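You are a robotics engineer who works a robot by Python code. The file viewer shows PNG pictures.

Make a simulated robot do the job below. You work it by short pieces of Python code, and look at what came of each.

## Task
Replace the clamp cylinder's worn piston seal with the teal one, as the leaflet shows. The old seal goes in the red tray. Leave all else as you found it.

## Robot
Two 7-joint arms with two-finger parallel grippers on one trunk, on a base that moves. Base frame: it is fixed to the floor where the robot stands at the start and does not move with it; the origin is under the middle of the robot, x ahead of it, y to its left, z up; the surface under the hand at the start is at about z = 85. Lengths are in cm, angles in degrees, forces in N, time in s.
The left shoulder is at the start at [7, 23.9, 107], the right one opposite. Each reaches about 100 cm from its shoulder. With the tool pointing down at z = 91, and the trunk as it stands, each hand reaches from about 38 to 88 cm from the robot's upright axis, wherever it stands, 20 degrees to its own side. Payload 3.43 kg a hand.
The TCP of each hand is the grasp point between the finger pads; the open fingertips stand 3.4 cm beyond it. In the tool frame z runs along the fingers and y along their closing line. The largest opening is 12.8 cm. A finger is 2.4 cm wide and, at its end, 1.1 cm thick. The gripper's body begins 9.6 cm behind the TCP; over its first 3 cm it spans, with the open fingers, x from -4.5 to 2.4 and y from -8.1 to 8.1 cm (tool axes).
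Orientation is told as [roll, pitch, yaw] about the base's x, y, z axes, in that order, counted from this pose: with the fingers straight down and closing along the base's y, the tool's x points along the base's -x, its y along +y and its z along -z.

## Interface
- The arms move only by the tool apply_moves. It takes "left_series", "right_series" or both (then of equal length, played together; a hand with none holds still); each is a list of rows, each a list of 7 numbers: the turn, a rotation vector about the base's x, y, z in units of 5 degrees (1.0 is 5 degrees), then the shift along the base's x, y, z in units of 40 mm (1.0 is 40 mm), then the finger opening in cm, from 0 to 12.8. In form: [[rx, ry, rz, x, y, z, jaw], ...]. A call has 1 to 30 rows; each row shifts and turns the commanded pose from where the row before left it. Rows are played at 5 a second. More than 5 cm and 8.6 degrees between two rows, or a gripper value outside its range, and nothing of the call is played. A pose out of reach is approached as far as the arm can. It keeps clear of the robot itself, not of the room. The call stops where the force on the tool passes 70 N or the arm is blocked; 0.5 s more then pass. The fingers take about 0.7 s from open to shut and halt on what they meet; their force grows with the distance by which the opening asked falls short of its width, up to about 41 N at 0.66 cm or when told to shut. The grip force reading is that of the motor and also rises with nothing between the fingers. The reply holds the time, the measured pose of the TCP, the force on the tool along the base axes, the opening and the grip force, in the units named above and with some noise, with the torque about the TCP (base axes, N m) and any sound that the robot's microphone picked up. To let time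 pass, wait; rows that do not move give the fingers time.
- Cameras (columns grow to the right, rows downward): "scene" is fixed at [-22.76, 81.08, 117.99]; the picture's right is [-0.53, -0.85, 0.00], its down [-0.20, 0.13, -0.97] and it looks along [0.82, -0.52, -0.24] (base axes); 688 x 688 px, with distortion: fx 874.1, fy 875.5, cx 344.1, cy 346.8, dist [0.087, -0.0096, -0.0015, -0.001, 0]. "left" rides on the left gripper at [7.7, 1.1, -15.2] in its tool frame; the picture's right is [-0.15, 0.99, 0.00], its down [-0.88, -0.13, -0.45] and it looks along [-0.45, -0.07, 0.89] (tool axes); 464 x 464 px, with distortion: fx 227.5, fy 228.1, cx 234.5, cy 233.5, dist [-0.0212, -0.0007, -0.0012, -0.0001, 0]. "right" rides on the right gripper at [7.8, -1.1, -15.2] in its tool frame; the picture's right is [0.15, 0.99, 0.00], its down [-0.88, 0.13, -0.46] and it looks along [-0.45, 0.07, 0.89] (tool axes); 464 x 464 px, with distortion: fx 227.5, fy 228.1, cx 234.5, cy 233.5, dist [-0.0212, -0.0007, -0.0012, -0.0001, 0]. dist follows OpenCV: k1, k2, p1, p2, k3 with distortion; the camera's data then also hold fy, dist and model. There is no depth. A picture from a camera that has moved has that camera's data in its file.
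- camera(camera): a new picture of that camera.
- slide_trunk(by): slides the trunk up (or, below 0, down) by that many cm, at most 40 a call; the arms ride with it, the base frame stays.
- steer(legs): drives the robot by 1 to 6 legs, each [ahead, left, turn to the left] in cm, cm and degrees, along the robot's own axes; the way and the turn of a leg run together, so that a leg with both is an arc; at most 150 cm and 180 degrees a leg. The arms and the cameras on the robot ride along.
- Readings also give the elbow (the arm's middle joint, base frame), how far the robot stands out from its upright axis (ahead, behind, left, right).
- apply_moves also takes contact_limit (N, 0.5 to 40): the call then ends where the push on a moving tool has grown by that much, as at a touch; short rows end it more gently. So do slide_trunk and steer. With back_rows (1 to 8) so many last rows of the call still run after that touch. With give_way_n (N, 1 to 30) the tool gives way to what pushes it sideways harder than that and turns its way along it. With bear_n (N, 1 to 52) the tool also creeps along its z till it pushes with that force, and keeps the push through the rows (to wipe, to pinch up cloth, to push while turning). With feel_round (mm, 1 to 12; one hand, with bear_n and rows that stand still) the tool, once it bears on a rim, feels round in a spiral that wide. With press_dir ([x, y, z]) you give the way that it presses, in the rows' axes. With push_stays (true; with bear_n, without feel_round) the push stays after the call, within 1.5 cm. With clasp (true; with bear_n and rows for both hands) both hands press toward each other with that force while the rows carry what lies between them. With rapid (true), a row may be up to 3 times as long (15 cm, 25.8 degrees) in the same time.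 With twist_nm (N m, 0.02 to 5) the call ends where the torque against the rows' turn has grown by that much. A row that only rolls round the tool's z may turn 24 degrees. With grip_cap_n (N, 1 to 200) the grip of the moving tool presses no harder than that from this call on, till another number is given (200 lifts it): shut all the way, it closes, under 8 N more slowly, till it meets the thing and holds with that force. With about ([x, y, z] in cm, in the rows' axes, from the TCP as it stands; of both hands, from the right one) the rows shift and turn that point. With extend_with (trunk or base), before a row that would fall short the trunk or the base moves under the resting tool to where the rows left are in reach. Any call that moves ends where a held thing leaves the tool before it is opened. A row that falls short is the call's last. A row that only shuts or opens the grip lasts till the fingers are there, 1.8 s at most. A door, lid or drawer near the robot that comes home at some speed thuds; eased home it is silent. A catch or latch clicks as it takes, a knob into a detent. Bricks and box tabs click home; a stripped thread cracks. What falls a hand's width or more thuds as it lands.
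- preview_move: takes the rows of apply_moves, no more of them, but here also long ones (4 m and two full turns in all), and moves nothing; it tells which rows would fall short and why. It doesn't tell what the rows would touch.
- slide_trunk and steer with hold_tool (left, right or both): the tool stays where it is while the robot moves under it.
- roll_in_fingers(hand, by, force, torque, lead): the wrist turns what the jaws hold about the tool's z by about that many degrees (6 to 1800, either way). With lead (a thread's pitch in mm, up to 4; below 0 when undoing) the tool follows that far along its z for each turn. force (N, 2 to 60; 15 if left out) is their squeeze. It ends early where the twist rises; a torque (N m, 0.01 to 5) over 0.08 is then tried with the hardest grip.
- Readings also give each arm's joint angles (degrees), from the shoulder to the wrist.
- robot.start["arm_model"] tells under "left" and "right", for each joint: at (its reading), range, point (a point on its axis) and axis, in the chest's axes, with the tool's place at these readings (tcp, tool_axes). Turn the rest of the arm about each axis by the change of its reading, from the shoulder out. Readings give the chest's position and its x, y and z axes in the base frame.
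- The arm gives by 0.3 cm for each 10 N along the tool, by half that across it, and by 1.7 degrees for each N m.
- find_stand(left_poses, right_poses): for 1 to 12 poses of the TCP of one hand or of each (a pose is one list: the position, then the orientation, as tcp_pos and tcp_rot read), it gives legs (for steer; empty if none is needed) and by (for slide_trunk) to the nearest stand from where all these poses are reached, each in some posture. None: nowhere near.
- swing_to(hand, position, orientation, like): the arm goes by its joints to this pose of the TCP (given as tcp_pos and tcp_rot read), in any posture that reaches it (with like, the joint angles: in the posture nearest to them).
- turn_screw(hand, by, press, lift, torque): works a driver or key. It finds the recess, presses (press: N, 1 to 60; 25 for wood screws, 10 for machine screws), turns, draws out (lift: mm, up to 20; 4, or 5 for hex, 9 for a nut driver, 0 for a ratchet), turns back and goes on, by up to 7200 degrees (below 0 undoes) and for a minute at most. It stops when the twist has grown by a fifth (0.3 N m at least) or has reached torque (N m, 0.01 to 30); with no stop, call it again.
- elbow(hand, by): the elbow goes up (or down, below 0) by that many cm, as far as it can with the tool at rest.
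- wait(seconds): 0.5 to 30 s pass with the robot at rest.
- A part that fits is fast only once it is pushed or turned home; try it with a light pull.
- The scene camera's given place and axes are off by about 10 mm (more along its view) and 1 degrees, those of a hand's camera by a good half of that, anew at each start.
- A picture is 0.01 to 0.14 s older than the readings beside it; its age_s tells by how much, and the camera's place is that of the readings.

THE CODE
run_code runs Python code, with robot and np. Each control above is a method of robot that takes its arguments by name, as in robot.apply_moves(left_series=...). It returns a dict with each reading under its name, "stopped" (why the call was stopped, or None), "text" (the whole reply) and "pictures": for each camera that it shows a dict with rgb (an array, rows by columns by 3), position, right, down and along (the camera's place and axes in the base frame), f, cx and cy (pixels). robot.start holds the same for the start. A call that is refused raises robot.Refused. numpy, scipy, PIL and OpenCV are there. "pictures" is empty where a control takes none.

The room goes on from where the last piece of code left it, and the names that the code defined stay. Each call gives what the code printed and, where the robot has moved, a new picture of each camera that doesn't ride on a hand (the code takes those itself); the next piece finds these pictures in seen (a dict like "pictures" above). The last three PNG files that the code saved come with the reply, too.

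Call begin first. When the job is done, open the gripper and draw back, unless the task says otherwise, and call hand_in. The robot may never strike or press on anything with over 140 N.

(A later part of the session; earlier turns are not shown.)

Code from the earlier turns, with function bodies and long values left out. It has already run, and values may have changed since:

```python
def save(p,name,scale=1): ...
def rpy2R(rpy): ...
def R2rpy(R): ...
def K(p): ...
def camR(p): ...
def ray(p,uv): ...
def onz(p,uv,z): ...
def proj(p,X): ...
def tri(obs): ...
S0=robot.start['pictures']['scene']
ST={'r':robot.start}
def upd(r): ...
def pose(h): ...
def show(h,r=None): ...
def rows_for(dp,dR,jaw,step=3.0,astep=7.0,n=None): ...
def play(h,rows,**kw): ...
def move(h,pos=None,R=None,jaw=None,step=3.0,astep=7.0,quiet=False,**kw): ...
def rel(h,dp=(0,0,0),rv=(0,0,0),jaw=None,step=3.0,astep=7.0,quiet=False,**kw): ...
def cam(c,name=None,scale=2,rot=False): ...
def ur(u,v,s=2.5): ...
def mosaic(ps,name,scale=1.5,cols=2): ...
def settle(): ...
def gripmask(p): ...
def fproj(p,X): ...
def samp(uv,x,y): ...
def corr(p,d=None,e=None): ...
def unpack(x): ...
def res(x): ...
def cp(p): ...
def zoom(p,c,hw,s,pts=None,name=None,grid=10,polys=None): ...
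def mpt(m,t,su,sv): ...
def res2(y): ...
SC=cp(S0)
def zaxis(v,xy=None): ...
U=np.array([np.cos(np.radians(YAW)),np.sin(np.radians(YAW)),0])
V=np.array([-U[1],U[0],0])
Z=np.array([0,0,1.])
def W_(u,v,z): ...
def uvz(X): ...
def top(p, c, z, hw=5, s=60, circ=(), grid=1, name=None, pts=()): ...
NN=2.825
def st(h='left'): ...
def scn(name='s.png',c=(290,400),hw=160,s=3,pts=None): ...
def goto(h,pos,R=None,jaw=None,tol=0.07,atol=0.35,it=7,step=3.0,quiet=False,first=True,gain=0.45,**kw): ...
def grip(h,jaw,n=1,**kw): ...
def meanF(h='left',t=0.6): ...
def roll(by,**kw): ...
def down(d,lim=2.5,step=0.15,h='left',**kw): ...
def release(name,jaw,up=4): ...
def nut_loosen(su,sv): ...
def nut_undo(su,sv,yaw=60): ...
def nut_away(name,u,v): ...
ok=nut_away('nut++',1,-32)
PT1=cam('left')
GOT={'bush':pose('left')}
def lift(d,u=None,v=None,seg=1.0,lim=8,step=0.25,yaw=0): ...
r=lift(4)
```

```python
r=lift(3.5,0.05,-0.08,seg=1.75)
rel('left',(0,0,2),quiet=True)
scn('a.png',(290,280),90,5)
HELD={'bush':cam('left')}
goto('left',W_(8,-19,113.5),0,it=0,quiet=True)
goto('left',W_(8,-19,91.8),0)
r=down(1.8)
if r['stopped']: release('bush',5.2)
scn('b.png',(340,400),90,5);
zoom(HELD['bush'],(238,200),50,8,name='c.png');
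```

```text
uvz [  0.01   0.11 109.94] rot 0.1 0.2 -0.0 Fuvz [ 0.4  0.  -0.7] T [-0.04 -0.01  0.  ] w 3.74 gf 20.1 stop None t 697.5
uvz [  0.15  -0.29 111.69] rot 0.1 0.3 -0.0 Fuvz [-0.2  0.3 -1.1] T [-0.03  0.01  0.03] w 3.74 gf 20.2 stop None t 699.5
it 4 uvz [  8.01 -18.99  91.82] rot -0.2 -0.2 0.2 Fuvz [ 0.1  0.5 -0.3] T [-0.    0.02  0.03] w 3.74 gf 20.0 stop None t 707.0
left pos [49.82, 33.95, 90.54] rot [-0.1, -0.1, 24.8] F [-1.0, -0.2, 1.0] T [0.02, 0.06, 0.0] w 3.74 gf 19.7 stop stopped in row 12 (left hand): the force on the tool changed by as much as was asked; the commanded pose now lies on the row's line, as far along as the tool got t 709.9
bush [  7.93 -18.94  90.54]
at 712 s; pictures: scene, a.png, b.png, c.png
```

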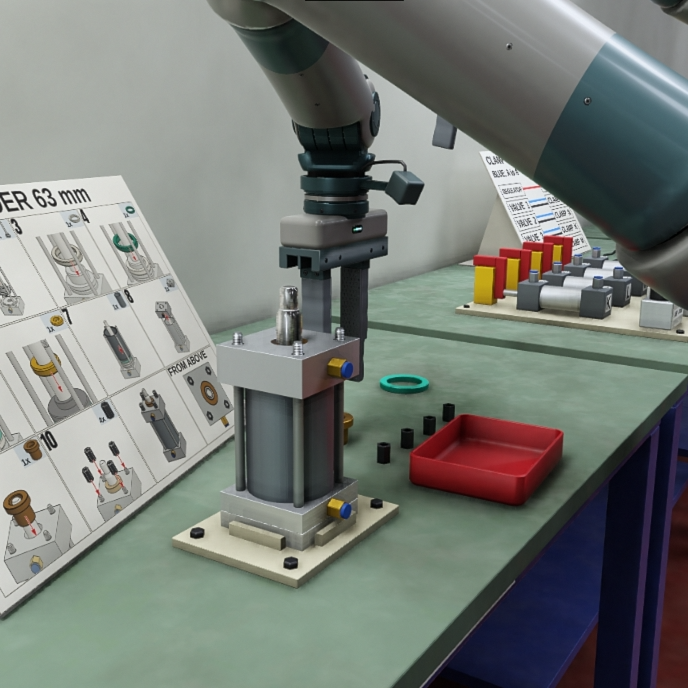

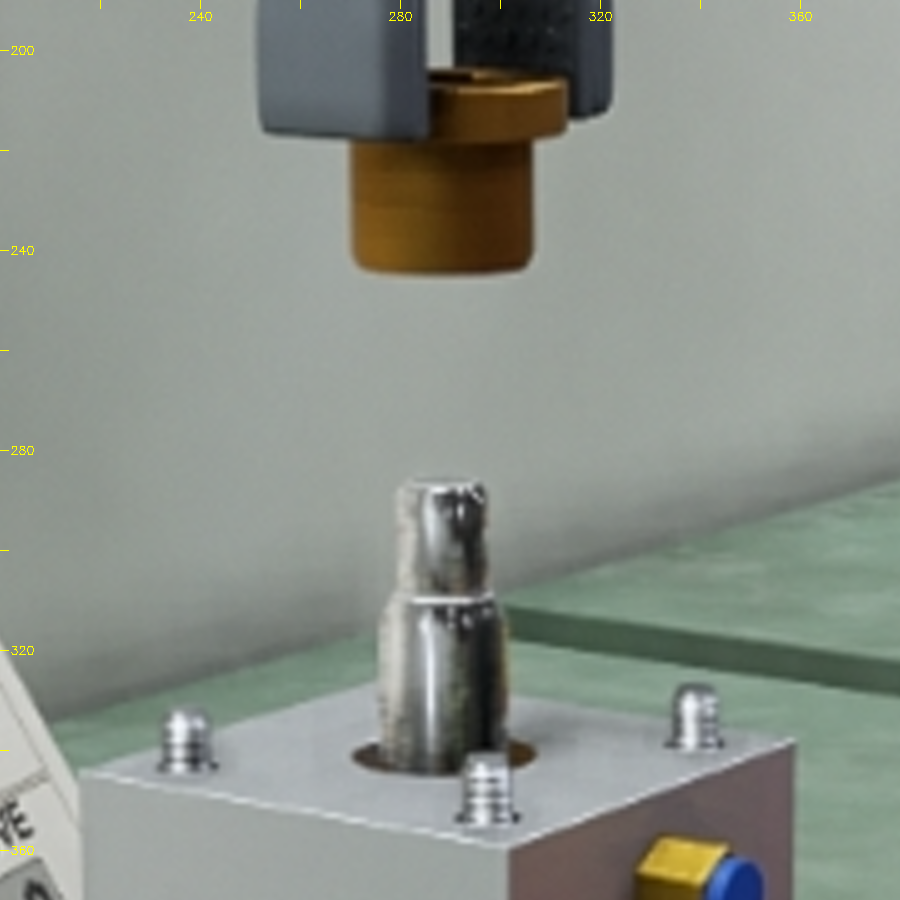

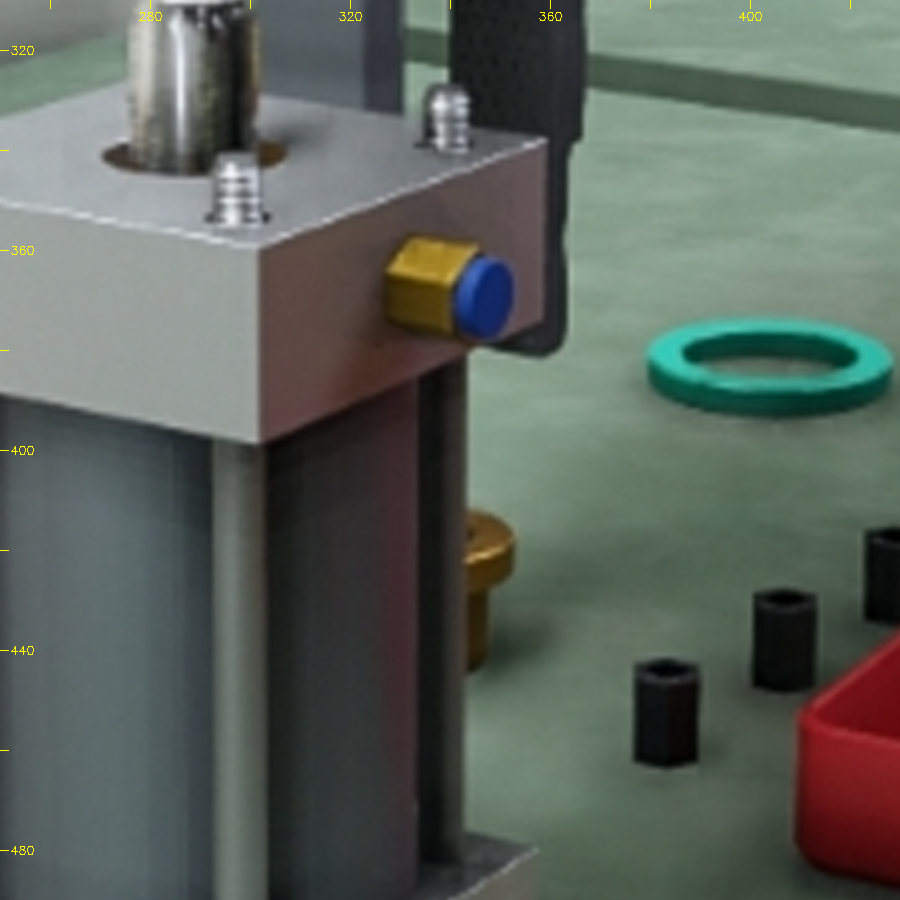

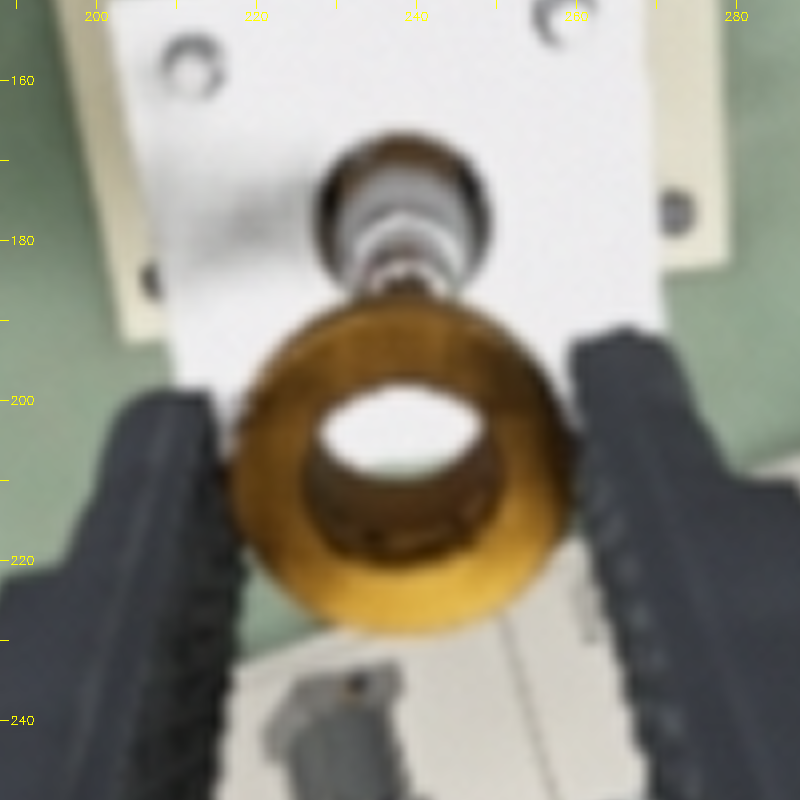

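```python
goto('left',W_(8,-19,112),0,it=0,quiet=True)
goto('left',W_(0,0,112),0,jaw=9.8,it=0,quiet=True)
goto('left',W_(0.04,-0.08,105.5),0,quiet=True)
goto('left',W_(0.04,-0.08,101.6),0,contact_limit=6)
grip('left',0,3,grip_cap_n=20); grip('left',0,2,grip_cap_n=200); print(meanF())
GOT['head']=pose('left'); p=cam('left'); HELD['head_on']=p
r=lift(2,seg=0.5,lim=12)
scn('b.png',(290,340),100,5);
```

```text
it 4 uvz [  0.06  -0.03 101.63] rot -0.3 -0.1 0.1 Fuvz [ 0.4  0.5 -0.5] T [ 0.01  0.04 -0.02] w 9.81 gf 0.0 stop None t 725.7
uvz [  0.06   0.01 101.59] rot -0.2 -0.1 -0.0 Fuvz [ 1.5  2.3 -0.4] T [ 0.04 -0.01 -0.01] w 7.97 gf 20.7 stop None t 727.3
uvz [  0.09   0.01 101.6 ] rot -0.2 -0.1 -0.0 Fuvz [-1.   2.7 -0.4] T [ 0.08 -0.07 -0.02] w 7.96 gf 40.9 stop None t 727.8
[-0.67  1.32  0.45]
uvz [  0.16  -0.04 101.9 ] rot -0.2 0.0 -0.0 Fuvz [-0.4  3.3 -5.8] T [0.04 0.01 0.02] w 7.94 gf 40.6 stop None t 729.2
uvz [  0.07  -0.02 102.44] rot -0.3 0.0 -0.0 Fuvz [ 0.4 -1.  -4.4] T [0.01 0.02 0.01] w 7.94 gf 40.1 stop None t 730.4
uvz [  0.06  -0.01 102.88] rot -0.2 0.0 -0.0 Fuvz [-0.1  2.5 -5.8] T [ 0.03 -0.    0.01] w 7.94 gf 40.5 stop None t 731.4
uvz [ -0.07  -0.02 103.47] rot -0.1 0.0 -0.0 Fuvz [ 0.5  2.  -6.1] T [0.07 0.03 0.02] w 7.94 gf 40.2 stop None t 732.4
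at 732 s; pictures: scene, b.png
```

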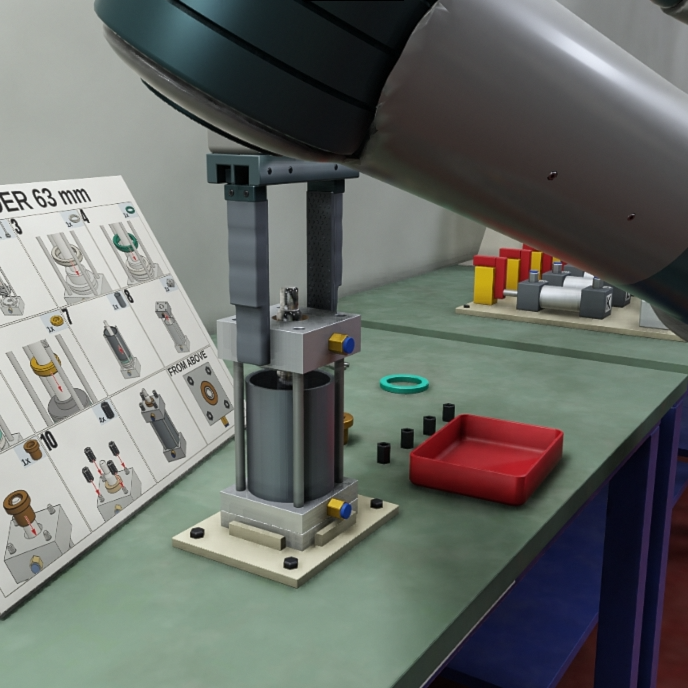

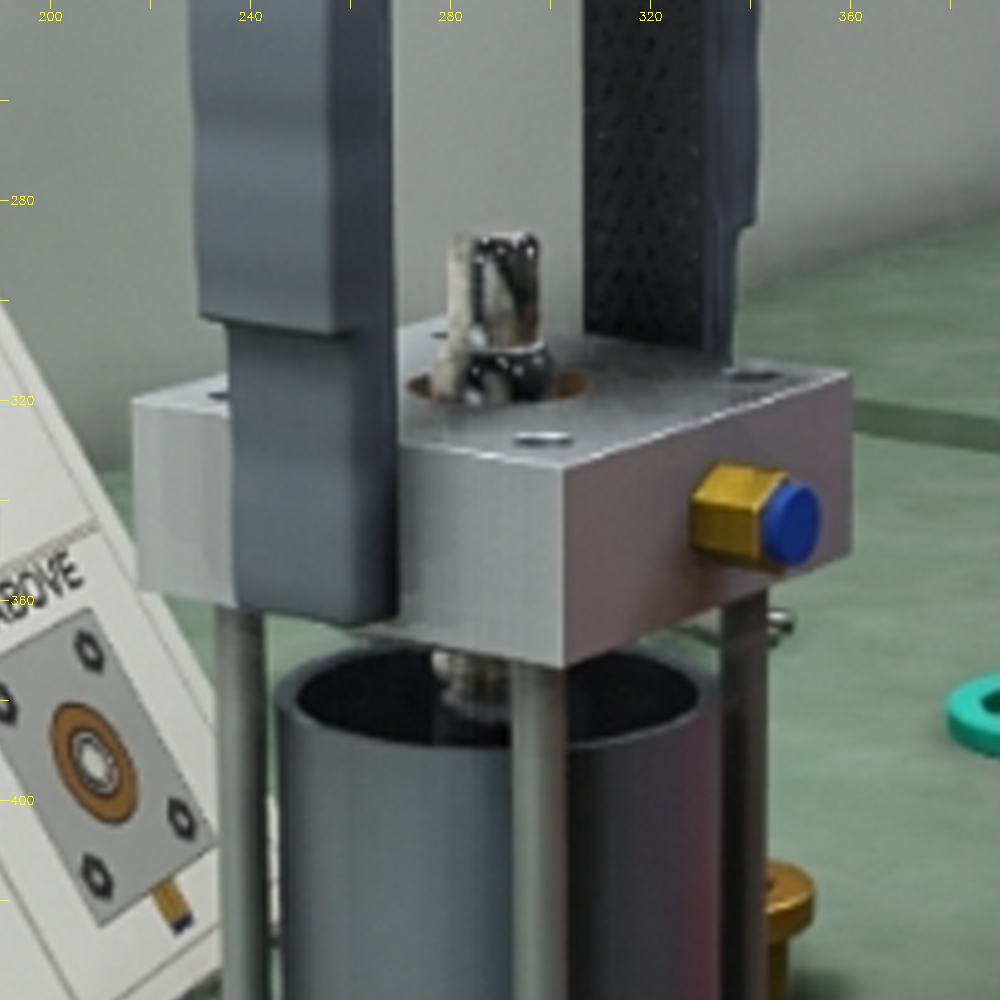

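```python
r=lift(7.5,0.05,-0.02,seg=1.25,lim=8)
r=upd(robot.elbow(hand='left',by=10));print(r['left_elbow']);st()
scn('b.png',(290,300),110,4.5);
HELD['head']=cam('left'); zoom(HELD['head'],(238,210),80,5,name='c.png');
```

```text
uvz [  0.11  -0.09 104.66] rot -0.2 0.0 -0.0 Fuvz [-0.5  1.9 -5.4] T [ 0.09 -0.04 -0.01] w 7.94 gf 40.9 stop None t 734.0
uvz [  0.    -0.18 105.94] rot -0.3 0.0 -0.0 Fuvz [ 0.3  0.2 -5.1] T [-0.03 -0.01 -0.02] w 7.94 gf 40.5 stop None t 735.8
uvz [  0.04  -0.02 107.38] rot -0.3 0.0 -0.0 Fuvz [ 0.7  0.  -4.1] T [-0.02 -0.04 -0.03] w 7.94 gf 39.7 stop None t 737.6
uvz [  0.08  -0.19 108.45] rot -0.2 0.0 -0.0 Fuvz [ 0.4 -0.2 -5.1] T [0.02 0.01 0.03] w 7.94 gf 40.0 stop None t 739.1
uvz [ -0.02   0.01 109.99] rot -0.3 0.0 -0.0 Fuvz [ 0.3 -0.1 -5.1] T [-0.01  0.02  0.01] w 7.94 gf 40.9 stop None t 740.7
uvz [  0.09  -0.06 110.92] rot -0.3 0.0 -0.0 Fuvz [ 0.5 -0.3 -4.4] T [-0.03  0.    0.  ] w 7.94 gf 40.2 stop None t 742.2
[1.21, 54.64, 136.73]
uvz [  0.14  -0.07 110.92] rot -0.3 0.0 -0.0 Fuvz [-0.8  0.2 -5.7] T [ 0.01 -0.03  0.02] w 7.94 gf 39.9 stop None t 743.7
at 744 s; pictures: scene, b.png, c.png
```

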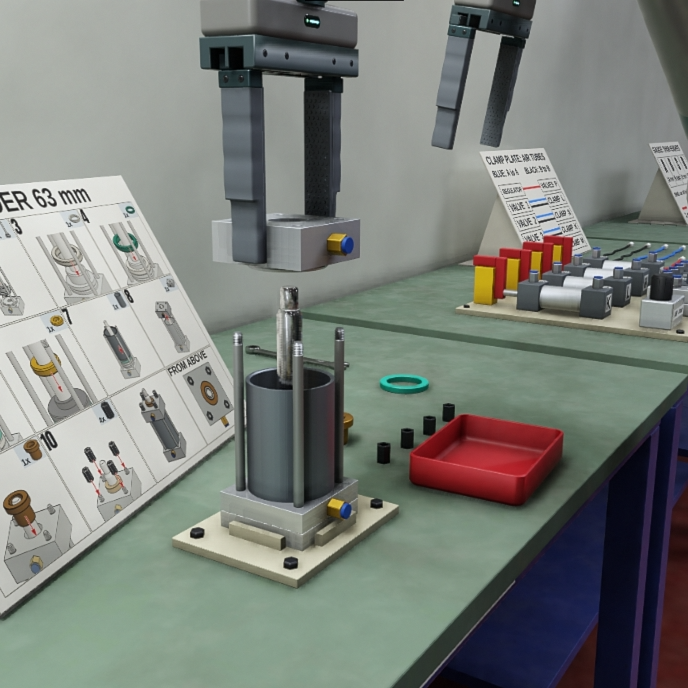

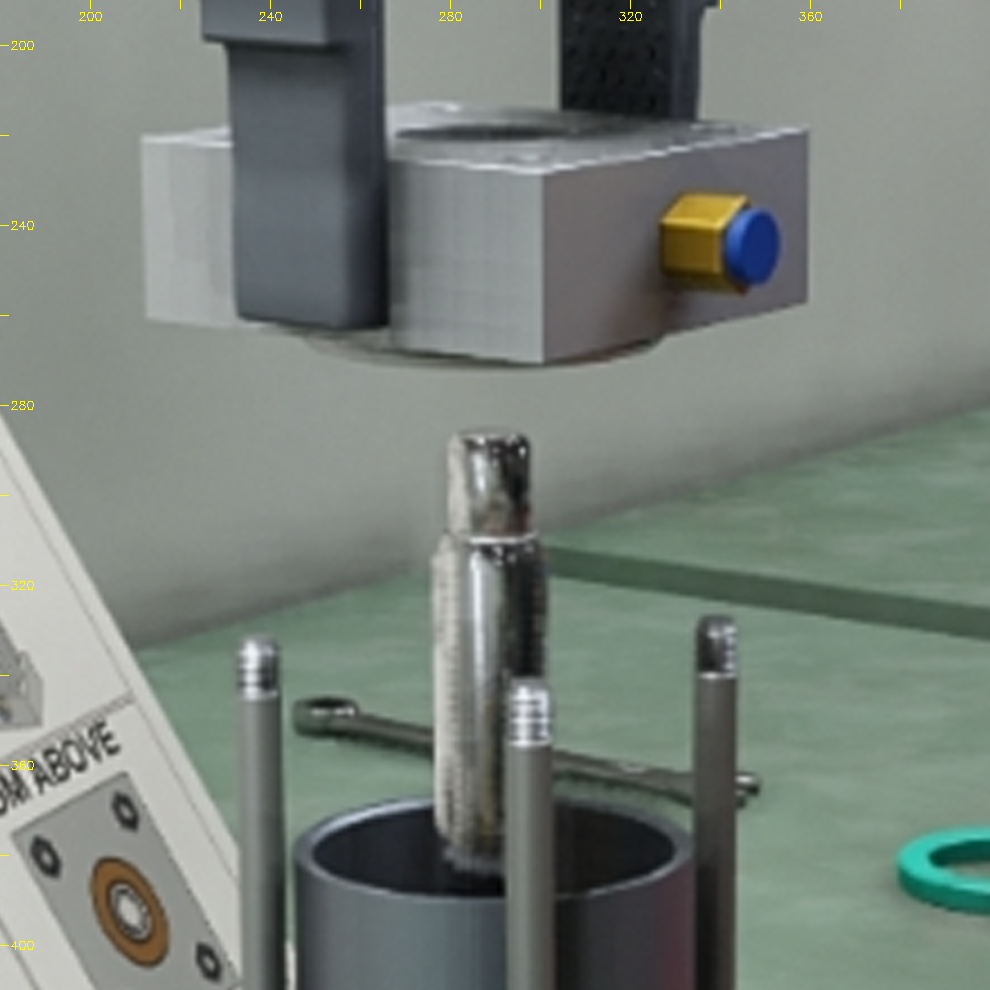

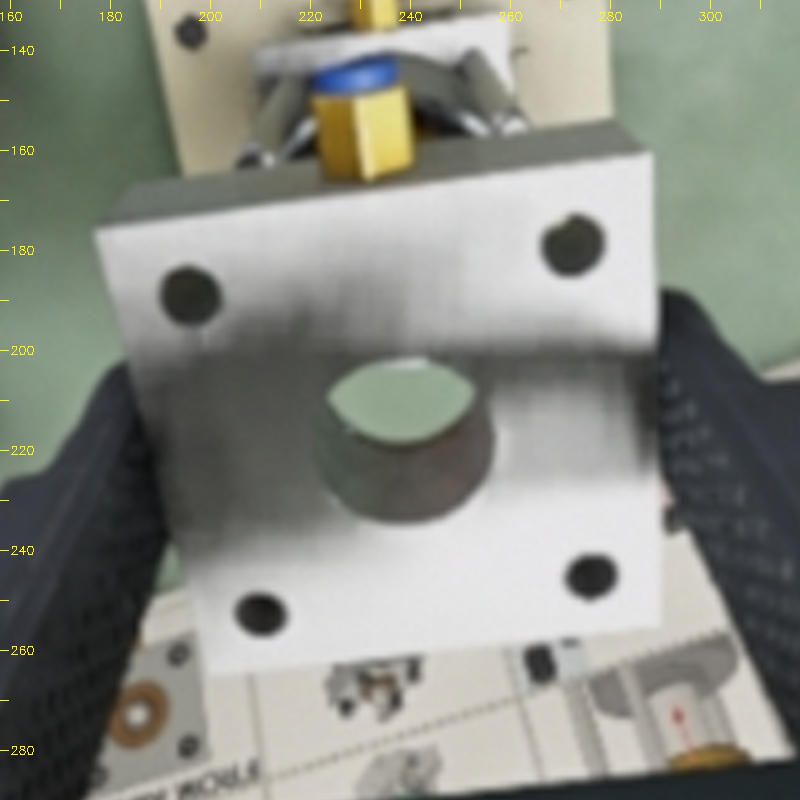

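```python
goto('left',W_(-5,19,112),0,it=0)
print(ST['r']['left_elbow'])
goto('left',W_(-5,19,98),0,it=0);print(ST['r']['left_elbow'])
goto('left',W_(-5,19,90.4),0);print(ST['r']['left_elbow'])
r=down(1.8,lim=5)
print(meanF())
```

```text
it 0 uvz [ -4.94  19.15 111.83] rot 0.0 -0.1 -0.1 Fuvz [-0.1 -0.5 -5. ] T [-0.04  0.01  0.02] w 7.94 gf 40.1 stop None t 745.7
[-10.74, 56.73, 128.29]
it 0 uvz [-5.19 18.73 98.02] rot 0.5 0.2 0.4 Fuvz [ 0.3  0.4 -5. ] T [-0.01 -0.03  0.04] w 7.94 gf 40.4 stop None t 747.3
[-11.63, 58.67, 123.92]
it 3 uvz [-5.03 19.05 90.31] rot -0.1 0.0 -0.1 Fuvz [-0.6 -0.6 -4.6] T [ 0.   -0.04  0.01] w 7.94 gf 40.0 stop None t 749.7
[-10.66, 59.93, 122.12]
left pos [22.35, 63.03, 89.23] rot [-0.1, -0.1, 24.5] F [-0.3, -0.4, -2.1] T [0.0, -0.06, -0.02] w 7.94 gf 40.0 stop stopped in row 12 (left hand): the force on the tool changed by as much as was asked; the commanded pose now lies on the row's line, as far along as the tool got t 752.6
[-0.95  0.43 -2.14]
at 753 s; pictures: scene
```

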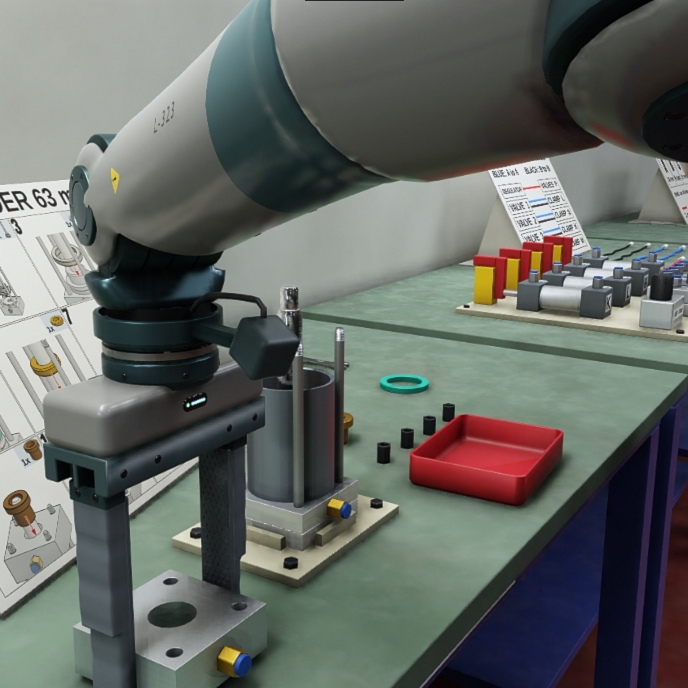

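```python
rel('left',(0,0,-0.08),quiet=True);st()
release('head',9.8,up=5)
goto('left',W_(-5,19,112),0,it=0,quiet=True)
print(robot.preview_move(right_series=rows_for(np.array([-15,-38,0.]),rpy2R([0,0,0])@pose('right')[1].T,12.8))['text'])
move('right',[45,-30,118],[0,0,0]);print(ST['r']['right_elbow'])
goto('left',W_(7.7,-1.1,111),0,jaw=12.8,it=0,quiet=True); settle()
PT2=cam('left')
studs=[(a*NN,b*NN,0.4) for a in(-1,1) for b in(-1,1)]
mosaic([top(PT2,(0,0),97.8,5,70,[(0,0,3.4),(0,0,3.15)]),top(PT2,(0,0),101.8,5,70,studs)],'a.png',1)
```

```text
uvz [-4.91 18.94 89.23] rot -0.1 -0.1 -0.1 Fuvz [-0.9  1.  -2.6] T [-0.01 -0.02  0.  ] w 7.94 gf 40.6 stop None t 753.4
head [-4.91 18.94 89.23]
every row is in reach
right pos [45.04, -30.18, 118.12] rot [0.1, -0.2, 0.0] F [-0.5, -0.4, -0.4] T [-0.01, 0.01, -0.02] w 12.8 gf 0.0 stop None t 761.2
[25.57, -55.42, 129.52]
at 765 s; pictures: scene, a.png
```

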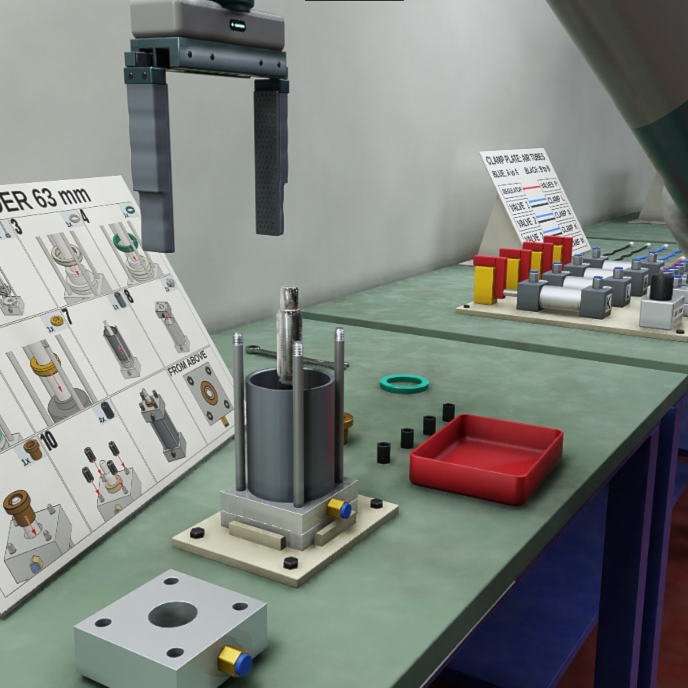

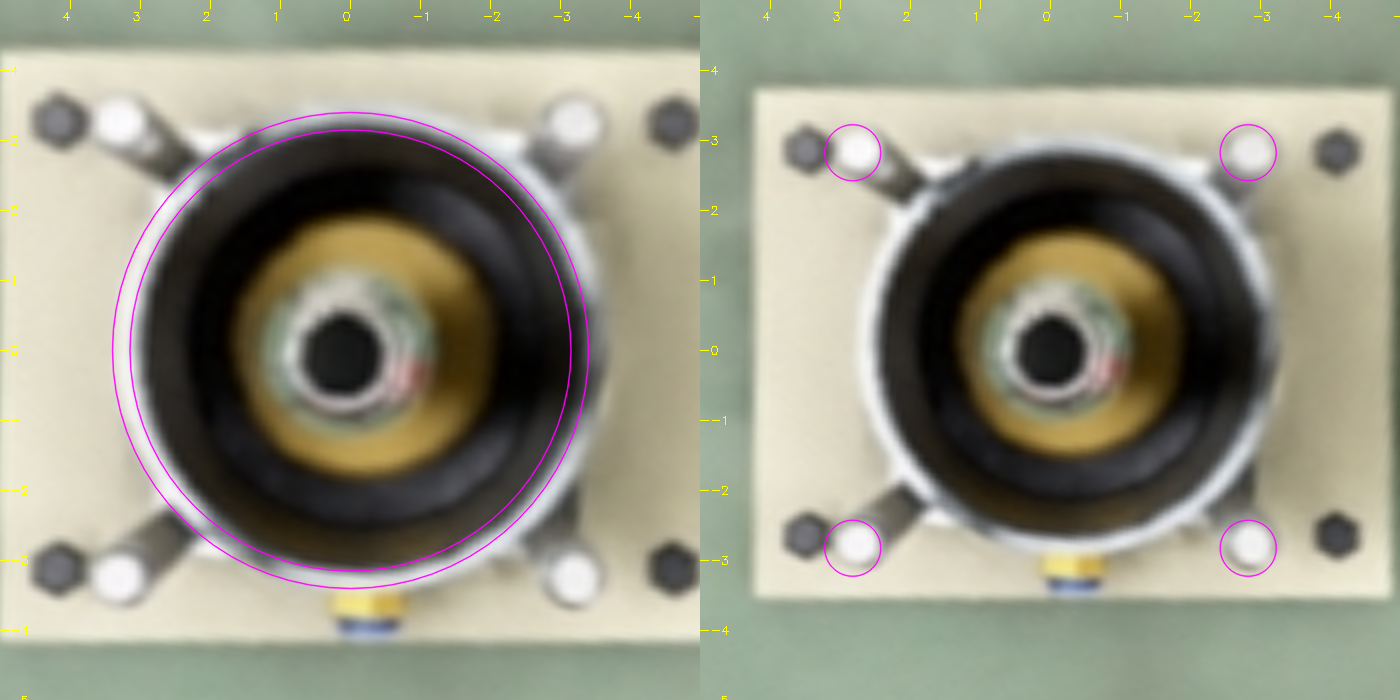

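```python
goto('left',W_(0.05,-0.1,110),0,jaw=8.6,it=0,quiet=True)
goto('left',W_(0.05,-0.1,105.5),0,quiet=True)
goto('left',W_(0.05,-0.1,98.0),0,contact_limit=6)
grip('left',0,3,grip_cap_n=20); grip('left',0,2,grip_cap_n=30); print(meanF())
GOT['barrel']=pose('left'); HELD['barrel_on']=cam('left')
r=lift(2,0.05,-0.1,seg=0.5,lim=10)
scn('b.png',(290,410),140,3.5);
```

```text
it 1 uvz [ 0.07 -0.14 98.03] rot -0.1 0.0 -0.0 Fuvz [-0.1 -0.2  0.5] T [-0.02 -0.01  0.  ] w 8.58 gf 0.0 stop None t 772.6
uvz [ 0.08 -0.16 98.06] rot 0.0 -0.1 -0.0 Fuvz [ 0.1 -0.4 -0.1] T [ 0.04 -0.05  0.01] w 6.97 gf 20.8 stop None t 773.9
uvz [ 0.07 -0.15 98.06] rot 0.0 -0.1 -0.0 Fuvz [ 0.4 -0.5  0.8] T [ 0.   -0.11 -0.05] w 6.96 gf 24.3 stop None t 774.4
[ 0.11 -0.2   0.03]
uvz [ 0.08 -0.01 98.4 ] rot 0.1 0.0 -0.0 Fuvz [ 0.3 -0.  -1.3] T [0.01 0.   0.  ] w 6.96 gf 24.3 stop None t 776.1
uvz [-0.05  0.06 98.95] rot 0.0 0.0 -0.0 Fuvz [-0.   0.2 -1.9] T [ 0.   -0.01 -0.01] w 6.96 gf 24.6 stop None t 777.1
uvz [ 0.04 -0.22 99.33] rot 0.1 0.0 -0.0 Fuvz [-1.2  1.2 -2.3] T [0.07 0.   0.01] w 6.96 gf 23.7 stop None t 778.1
uvz [  0.08  -0.11 100.13] rot 0.0 0.0 -0.0 Fuvz [ 0.  -0.7 -1.1] T [ 0.03 -0.03  0.01] w 6.96 gf 23.9 stop None t 779.1
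at 779 s; pictures: scene, b.png
```

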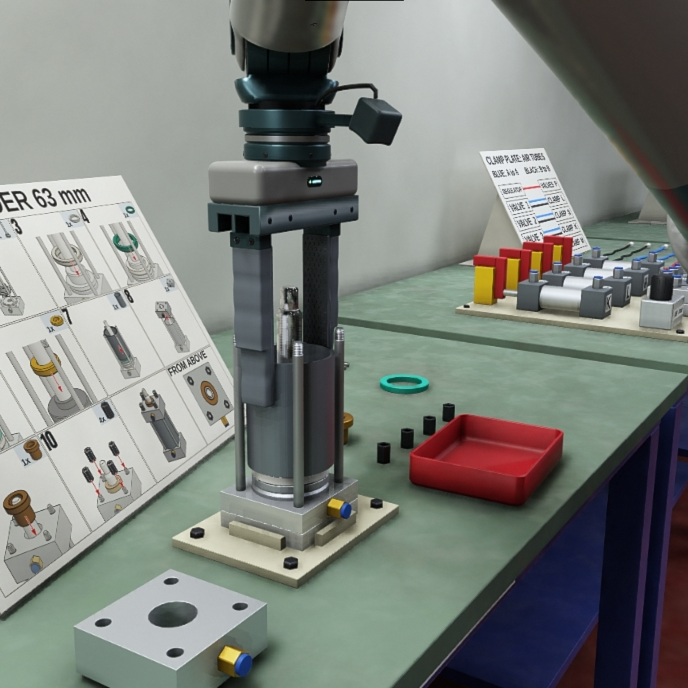

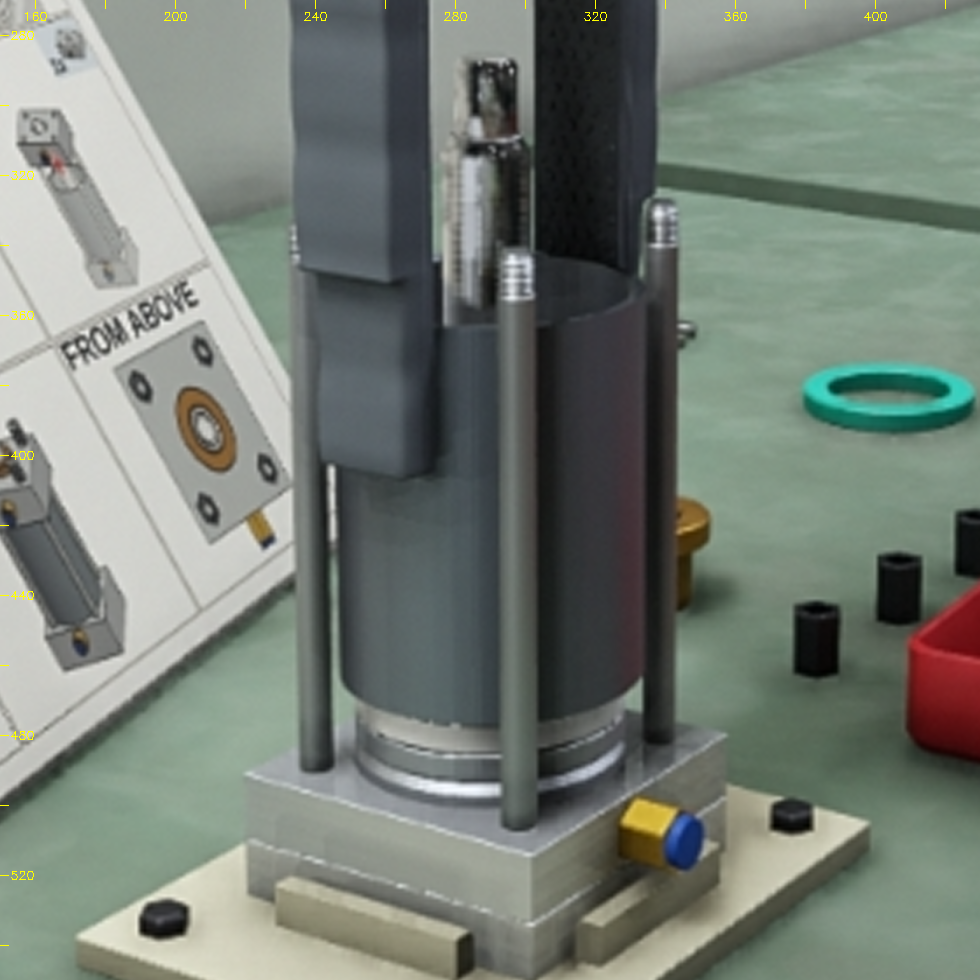

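```python
r=lift(3,0.05,-0.08,seg=1.0,lim=6)
scn('a.png',(290,450),80,6)
if not r['stopped']: r=lift(13.5,0.05,-0.08,seg=1.5,lim=6)
scn('b.png',(290,400),150,3.5);
```

```text
uvz [  0.04  -0.12 100.98] rot 0.0 0.0 -0.0 Fuvz [ 0.   1.2 -1.1] T [ 0.03 -0.    0.04] w 6.96 gf 24.3 stop None t 780.5
uvz [  0.07  -0.02 102.14] rot 0.0 0.0 -0.0 Fuvz [ 1.1 -0.4 -0.9] T [-0.03 -0.01 -0.02] w 6.96 gf 24.2 stop None t 782.0
uvz [ -0.05  -0.06 103.05] rot 0.0 -0.2 0.1 Fuvz [-0.1  0.9 -2.4] T [ 0.02 -0.08 -0.01] w 6.96 gf 24.1 stop None t 783.2
uvz [ -0.04  -0.2  104.42] rot 0.1 0.1 -0.0 Fuvz [-0.8  1.2 -2.9] T [ 0.07  0.11 -0.02] w 6.96 gf 24.0 stop None t 785.1
uvz [  0.17  -0.12 106.09] rot 0.1 0.2 -0.0 Fuvz [-2.   1.9 -1.8] T [ 0.13  0.11 -0.02] w 6.96 gf 24.4 stop None t 787.1
uvz [  0.08  -0.18 107.48] rot -0.1 0.0 -0.0 Fuvz [-0.1  0.8 -2.1] T [-0.04 -0.01  0.01] w 6.96 gf 24.3 stop None t 789.0
uvz [  0.17  -0.23 108.86] rot -0.1 0.0 -0.0 Fuvz [-1.   0.6 -1.7] T [ 0.07  0.01 -0.06] w 6.96 gf 24.5 stop None t 790.9
uvz [ -0.09  -0.05 110.48] rot -0.1 0.0 -0.0 Fuvz [ 0.1  0.4 -1.6] T [0.01 0.   0.  ] w 6.96 gf 24.3 stop None t 792.8
uvz [  0.12  -0.13 111.89] rot -0.1 0.0 -0.0 Fuvz [ 0.8  0.3 -2.4] T [-0.01  0.02  0.01] w 6.96 gf 24.4 stop None t 794.7
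uvz [  0.03  -0.03 113.41] rot -0.1 0.0 -0.0 Fuvz [-0.5 -0.4 -2.1] T [0.02 0.05 0.01] w 6.96 gf 24.0 stop None t 796.6
uvz [ -0.01  -0.21 114.81] rot -0.1 0.0 -0.0 Fuvz [-0.  -1.  -1.7] T [ 0.    0.   -0.03] w 6.96 gf 24.5 stop None t 798.4
uvz [  0.07  -0.02 116.27] rot -0.1 0.0 -0.0 Fuvz [ 0.2  0.1 -1.5] T [0.01 0.02 0.  ] w 6.96 gf 24.9 stop None t 800.5
uvz [  0.04  -0.13 116.59] rot -0.1 0.0 -0.0 Fuvz [-0.1 -0.7 -1.3] T [-0.01 -0.03  0.  ] w 6.96 gf 24.4 stop None t 801.3
at 801 s; pictures: scene, a.png, b.png
```

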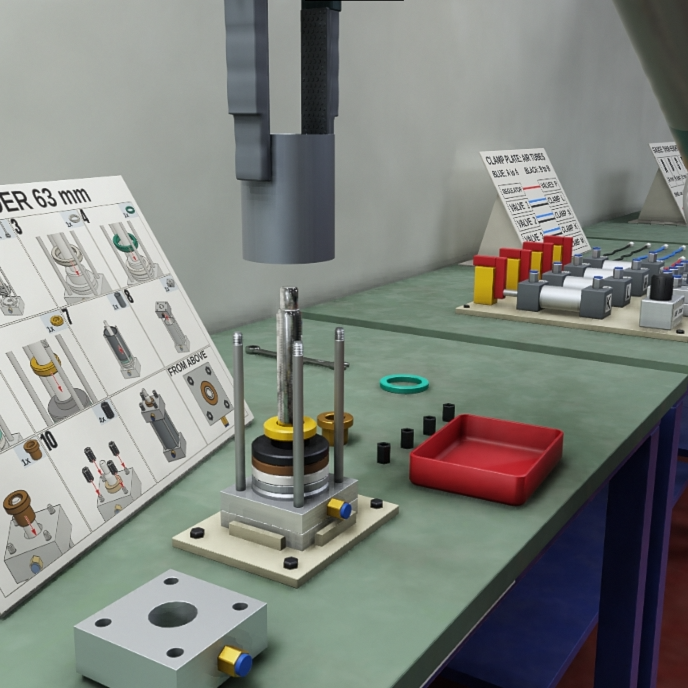

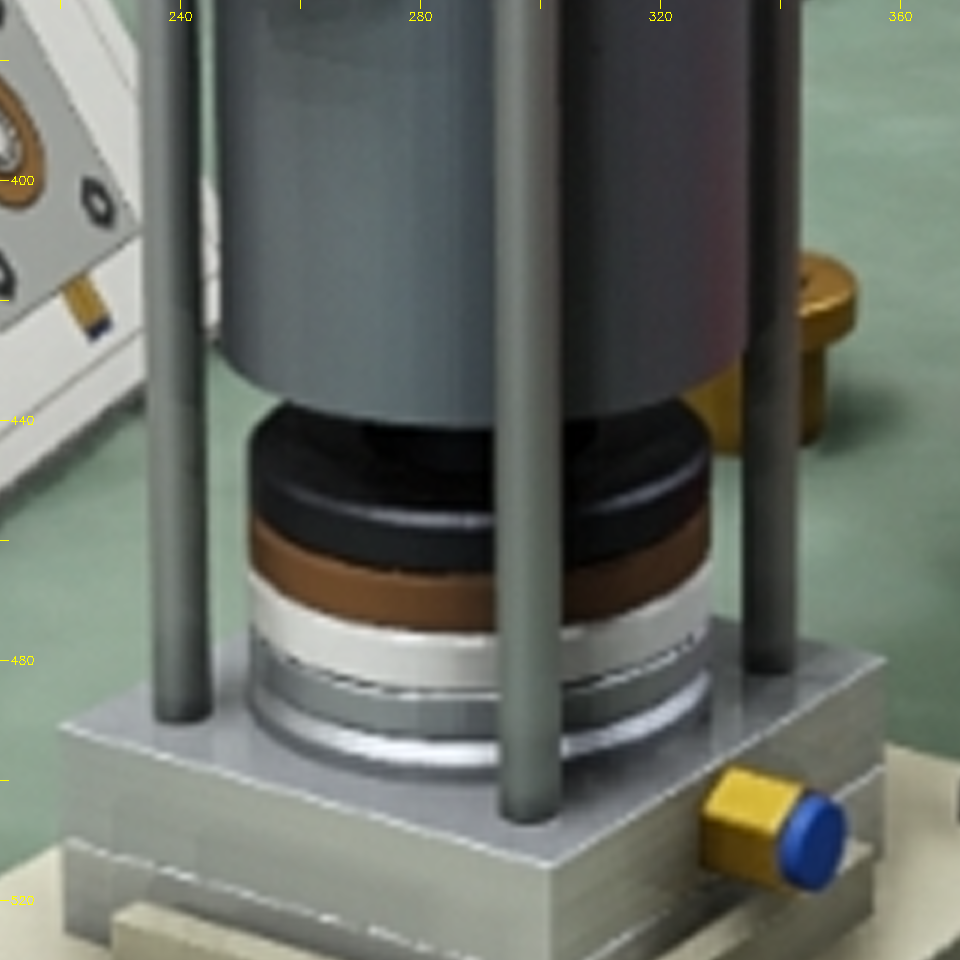

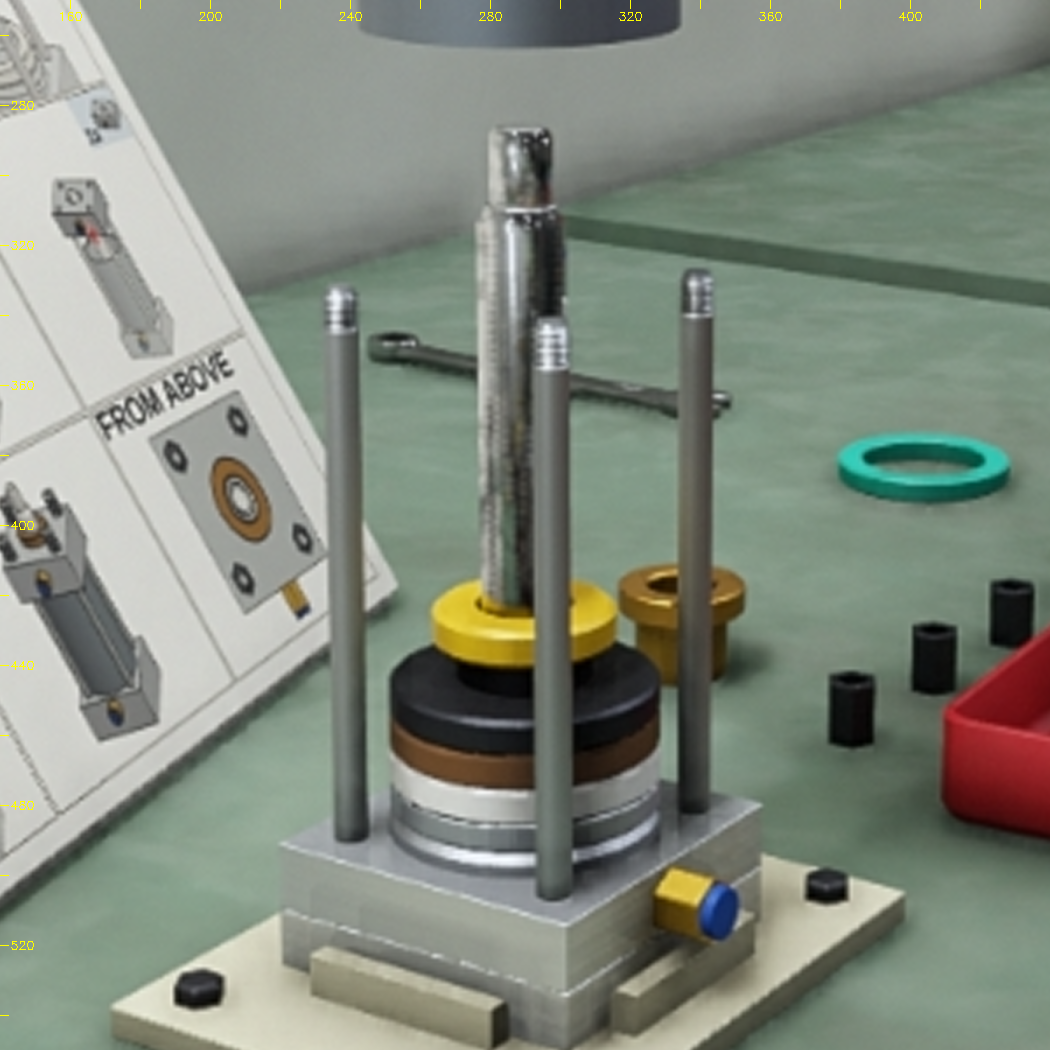

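```python
HELD['barrel']=cam('left')
goto('left',W_(-7,-39,117),0,it=0);print(ST['r']['left_elbow'])
goto('left',W_(-7,-39,95.5),0)
r=down(1.8,lim=3)
if r['stopped']: release('barrel',8.8,up=6)
p=cam('scene'); SST=p
def zfront(v,r,c=(0.05,-0.08)):
    c=W_(c[0],c[1],0)[:2]; d=SC['position'][:2]-c; d/=np.linalg.norm(d); return zaxis(v,c+r*d)
def circ3(r,z,c=(0.05,-0.08)):
    t=np.linspace(0,2*np.pi,60); return np.array([W_(c[0]+r*np.cos(a),c[1]+r*np.sin(a),z) for a in t])
for n_,v,r_ in [('spigot bottom',499.5,3.1),('piston bottom',493,3.1),('white bottom',485,3.1),('seal bottom',475.5,3.1),('seal top',465.7,3.1),('disc top',456,3.1),('hub bottom',448.5,1.55),('bumper bottom',440.5,2.1),('bumper top',432.3,2.1)]: print(n_,round(zfront(v,r_),2))
zoom(p,(290,460),55,9,name='a.png',polys=[fproj(SC,circ3(3.1,90.7)),fproj(SC,circ3(2.1,93.9))]);
# rail underside from the start picture
t0_=np.array(robot.start['left_tcp_pos'])
pts=fproj(SC,np.array([t0_+[-1.2,y,z] for y in(7.5,-6.4) for z in(-3.4,9.6)]+[t0_+[-2.4,y,9.6] for y in (-4,0,4)]))
zoom(S0,(260,140),135,3.5,pts=pts,name='b.png');
```

```text
it 0 uvz [ -6.24 -35.31 116.95] rot -0.2 -0.3 -0.1 Fuvz [-0.4  0.1 -2.3] T [ 0.01 -0.   -0.01] w 6.96 gf 24.8 stop None t 805.3
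   >> left hand out of reach, approached as far as the arm can: row 13 (row 13: joint 2 at its end (1 is at the shoulder); short by 1.1 cm and 0.0 degrees)
[34.23, 45.01, 133.01]
it 7 uvz [ -6.51 -37.95  98.63] rot -0.5 0.1 0.6 Fuvz [ 0.3  0.2 -1.2] T [ 0.01  0.04 -0.07] w 6.96 gf 24.3 stop None t 810.9
   >> left hand out of reach, approached as far as the arm can: row 1 (row 1: joint 1, 2 at its end (1 is at the shoulder); short by 1.4 cm and 0.0 degrees)
uvz [ -6.77 -37.8   96.78] rot -0.7 0.5 0.6 Fuvz [ 0.7  0.  -1.3] T [-0.01  0.04  0.  ] w 6.96 gf 24.3 stop None t 813.7
spigot bottom 88.94
piston bottom 89.48
white bottom 90.14
seal bottom 90.92
seal top 91.73
disc top 92.52
hub bottom 92.54
bumper bottom 93.4
bumper top 94.07
at 814 s; pictures: scene, a.png, b.png
```

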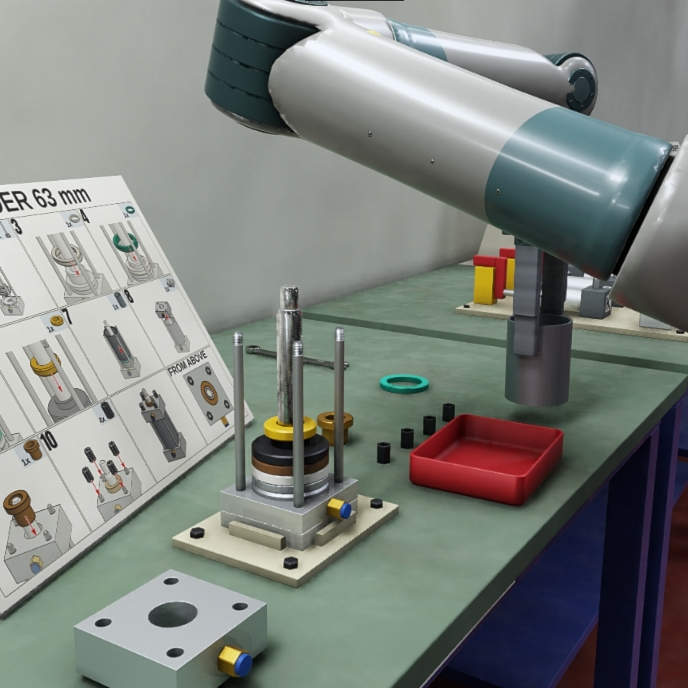

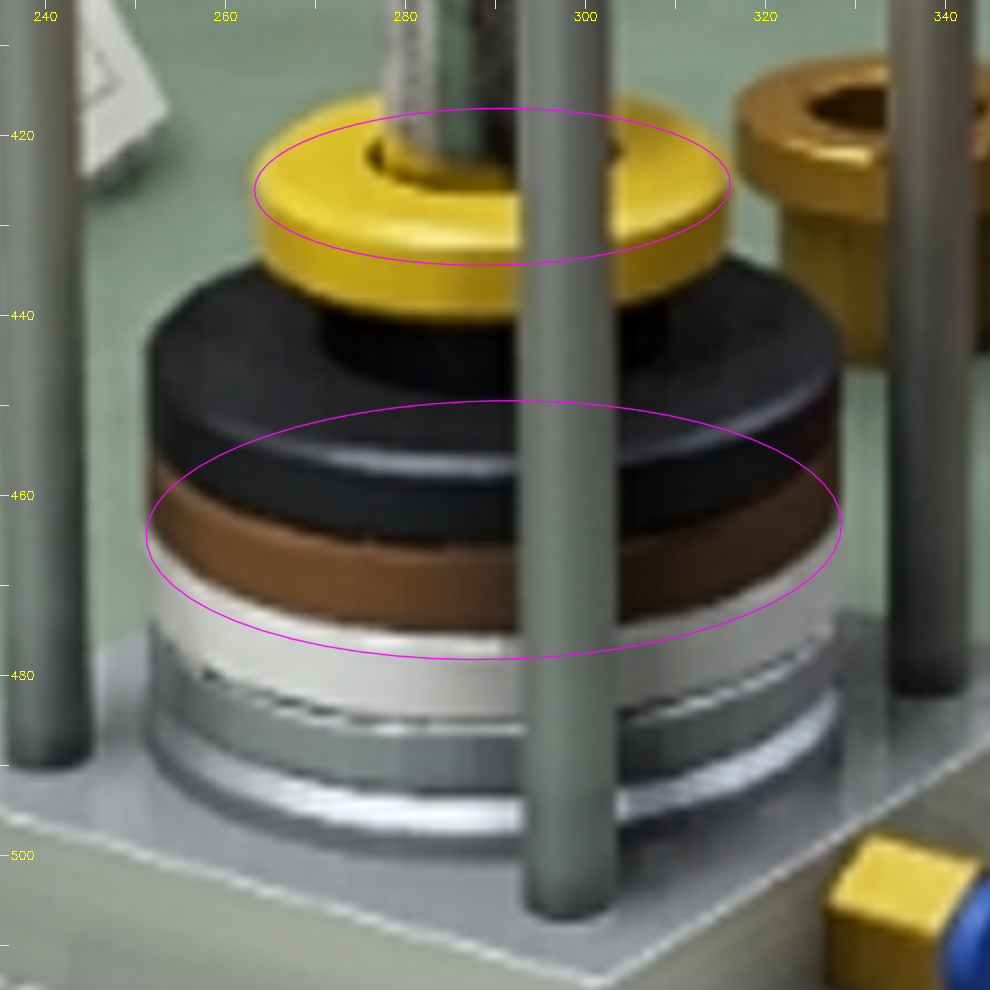

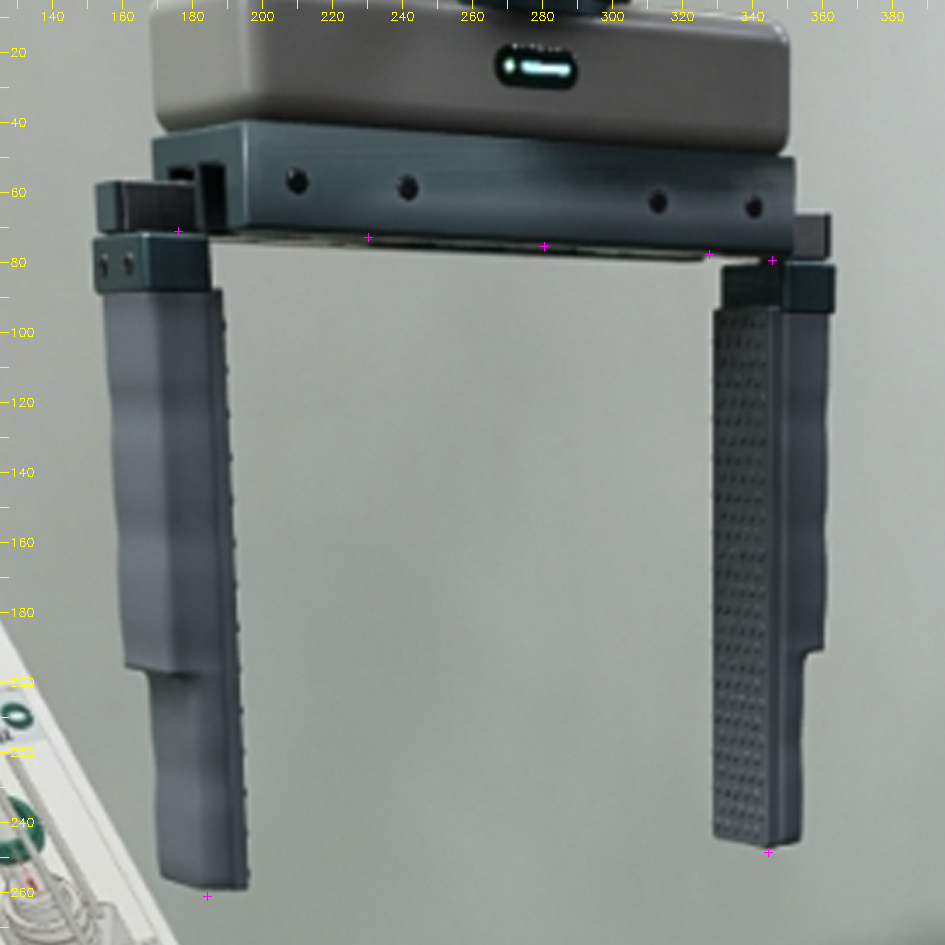

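```python
print(ST['r']['left_joint angles'],ST['r']['left_elbow'])
rel('left',2*U+3*Z,quiet=True);st()
r=upd(robot.slide_trunk(by=15,hold_tool='left'));st()
print(r['left_joint angles'],r['left_elbow'],r['chest position'],r['right_tcp_pos'])
print(robot.preview_move(left_series=rows_for(W_(-5,-39,94.2)-pose('left')[0],np.eye(3),0))['text'])
```

```text
[-65.9, 146.6, 85.2, 125.8, 111.2, -84.5, 115.9] [41.46, 44.79, 121.96]
uvz [ -4.73 -37.92  99.78] rot -0.7 0.5 0.6 Fuvz [-1.1  0.4 -1.9] T [ 0.04 -0.02  0.  ] w 6.96 gf 24.6 stop None t 814.6
uvz [ -4.61 -38.02  99.65] rot -0.7 0.5 0.6 Fuvz [-0.   0.7 -1. ] T [0.02 0.   0.01] w 6.96 gf 24.5 stop None t 816.5
[-66.3, 146.6, 76.3, 125.5, 106.1, -77.8, 113.3] [41.47, 44.84, 129.06] [0.38, -0.15, 114.8] [45.12, -30.25, 126.17]
left hand would fall short: row 1, 2 (row 1: joint 1, 2 at its end (1 is at the shoulder); short by 1.9 cm and 0.0 degrees; another posture of the arm reaches the last pose; with extend_with the robot looks for a place from which the rows are in reach)
at 816 s; pictures: scene
```

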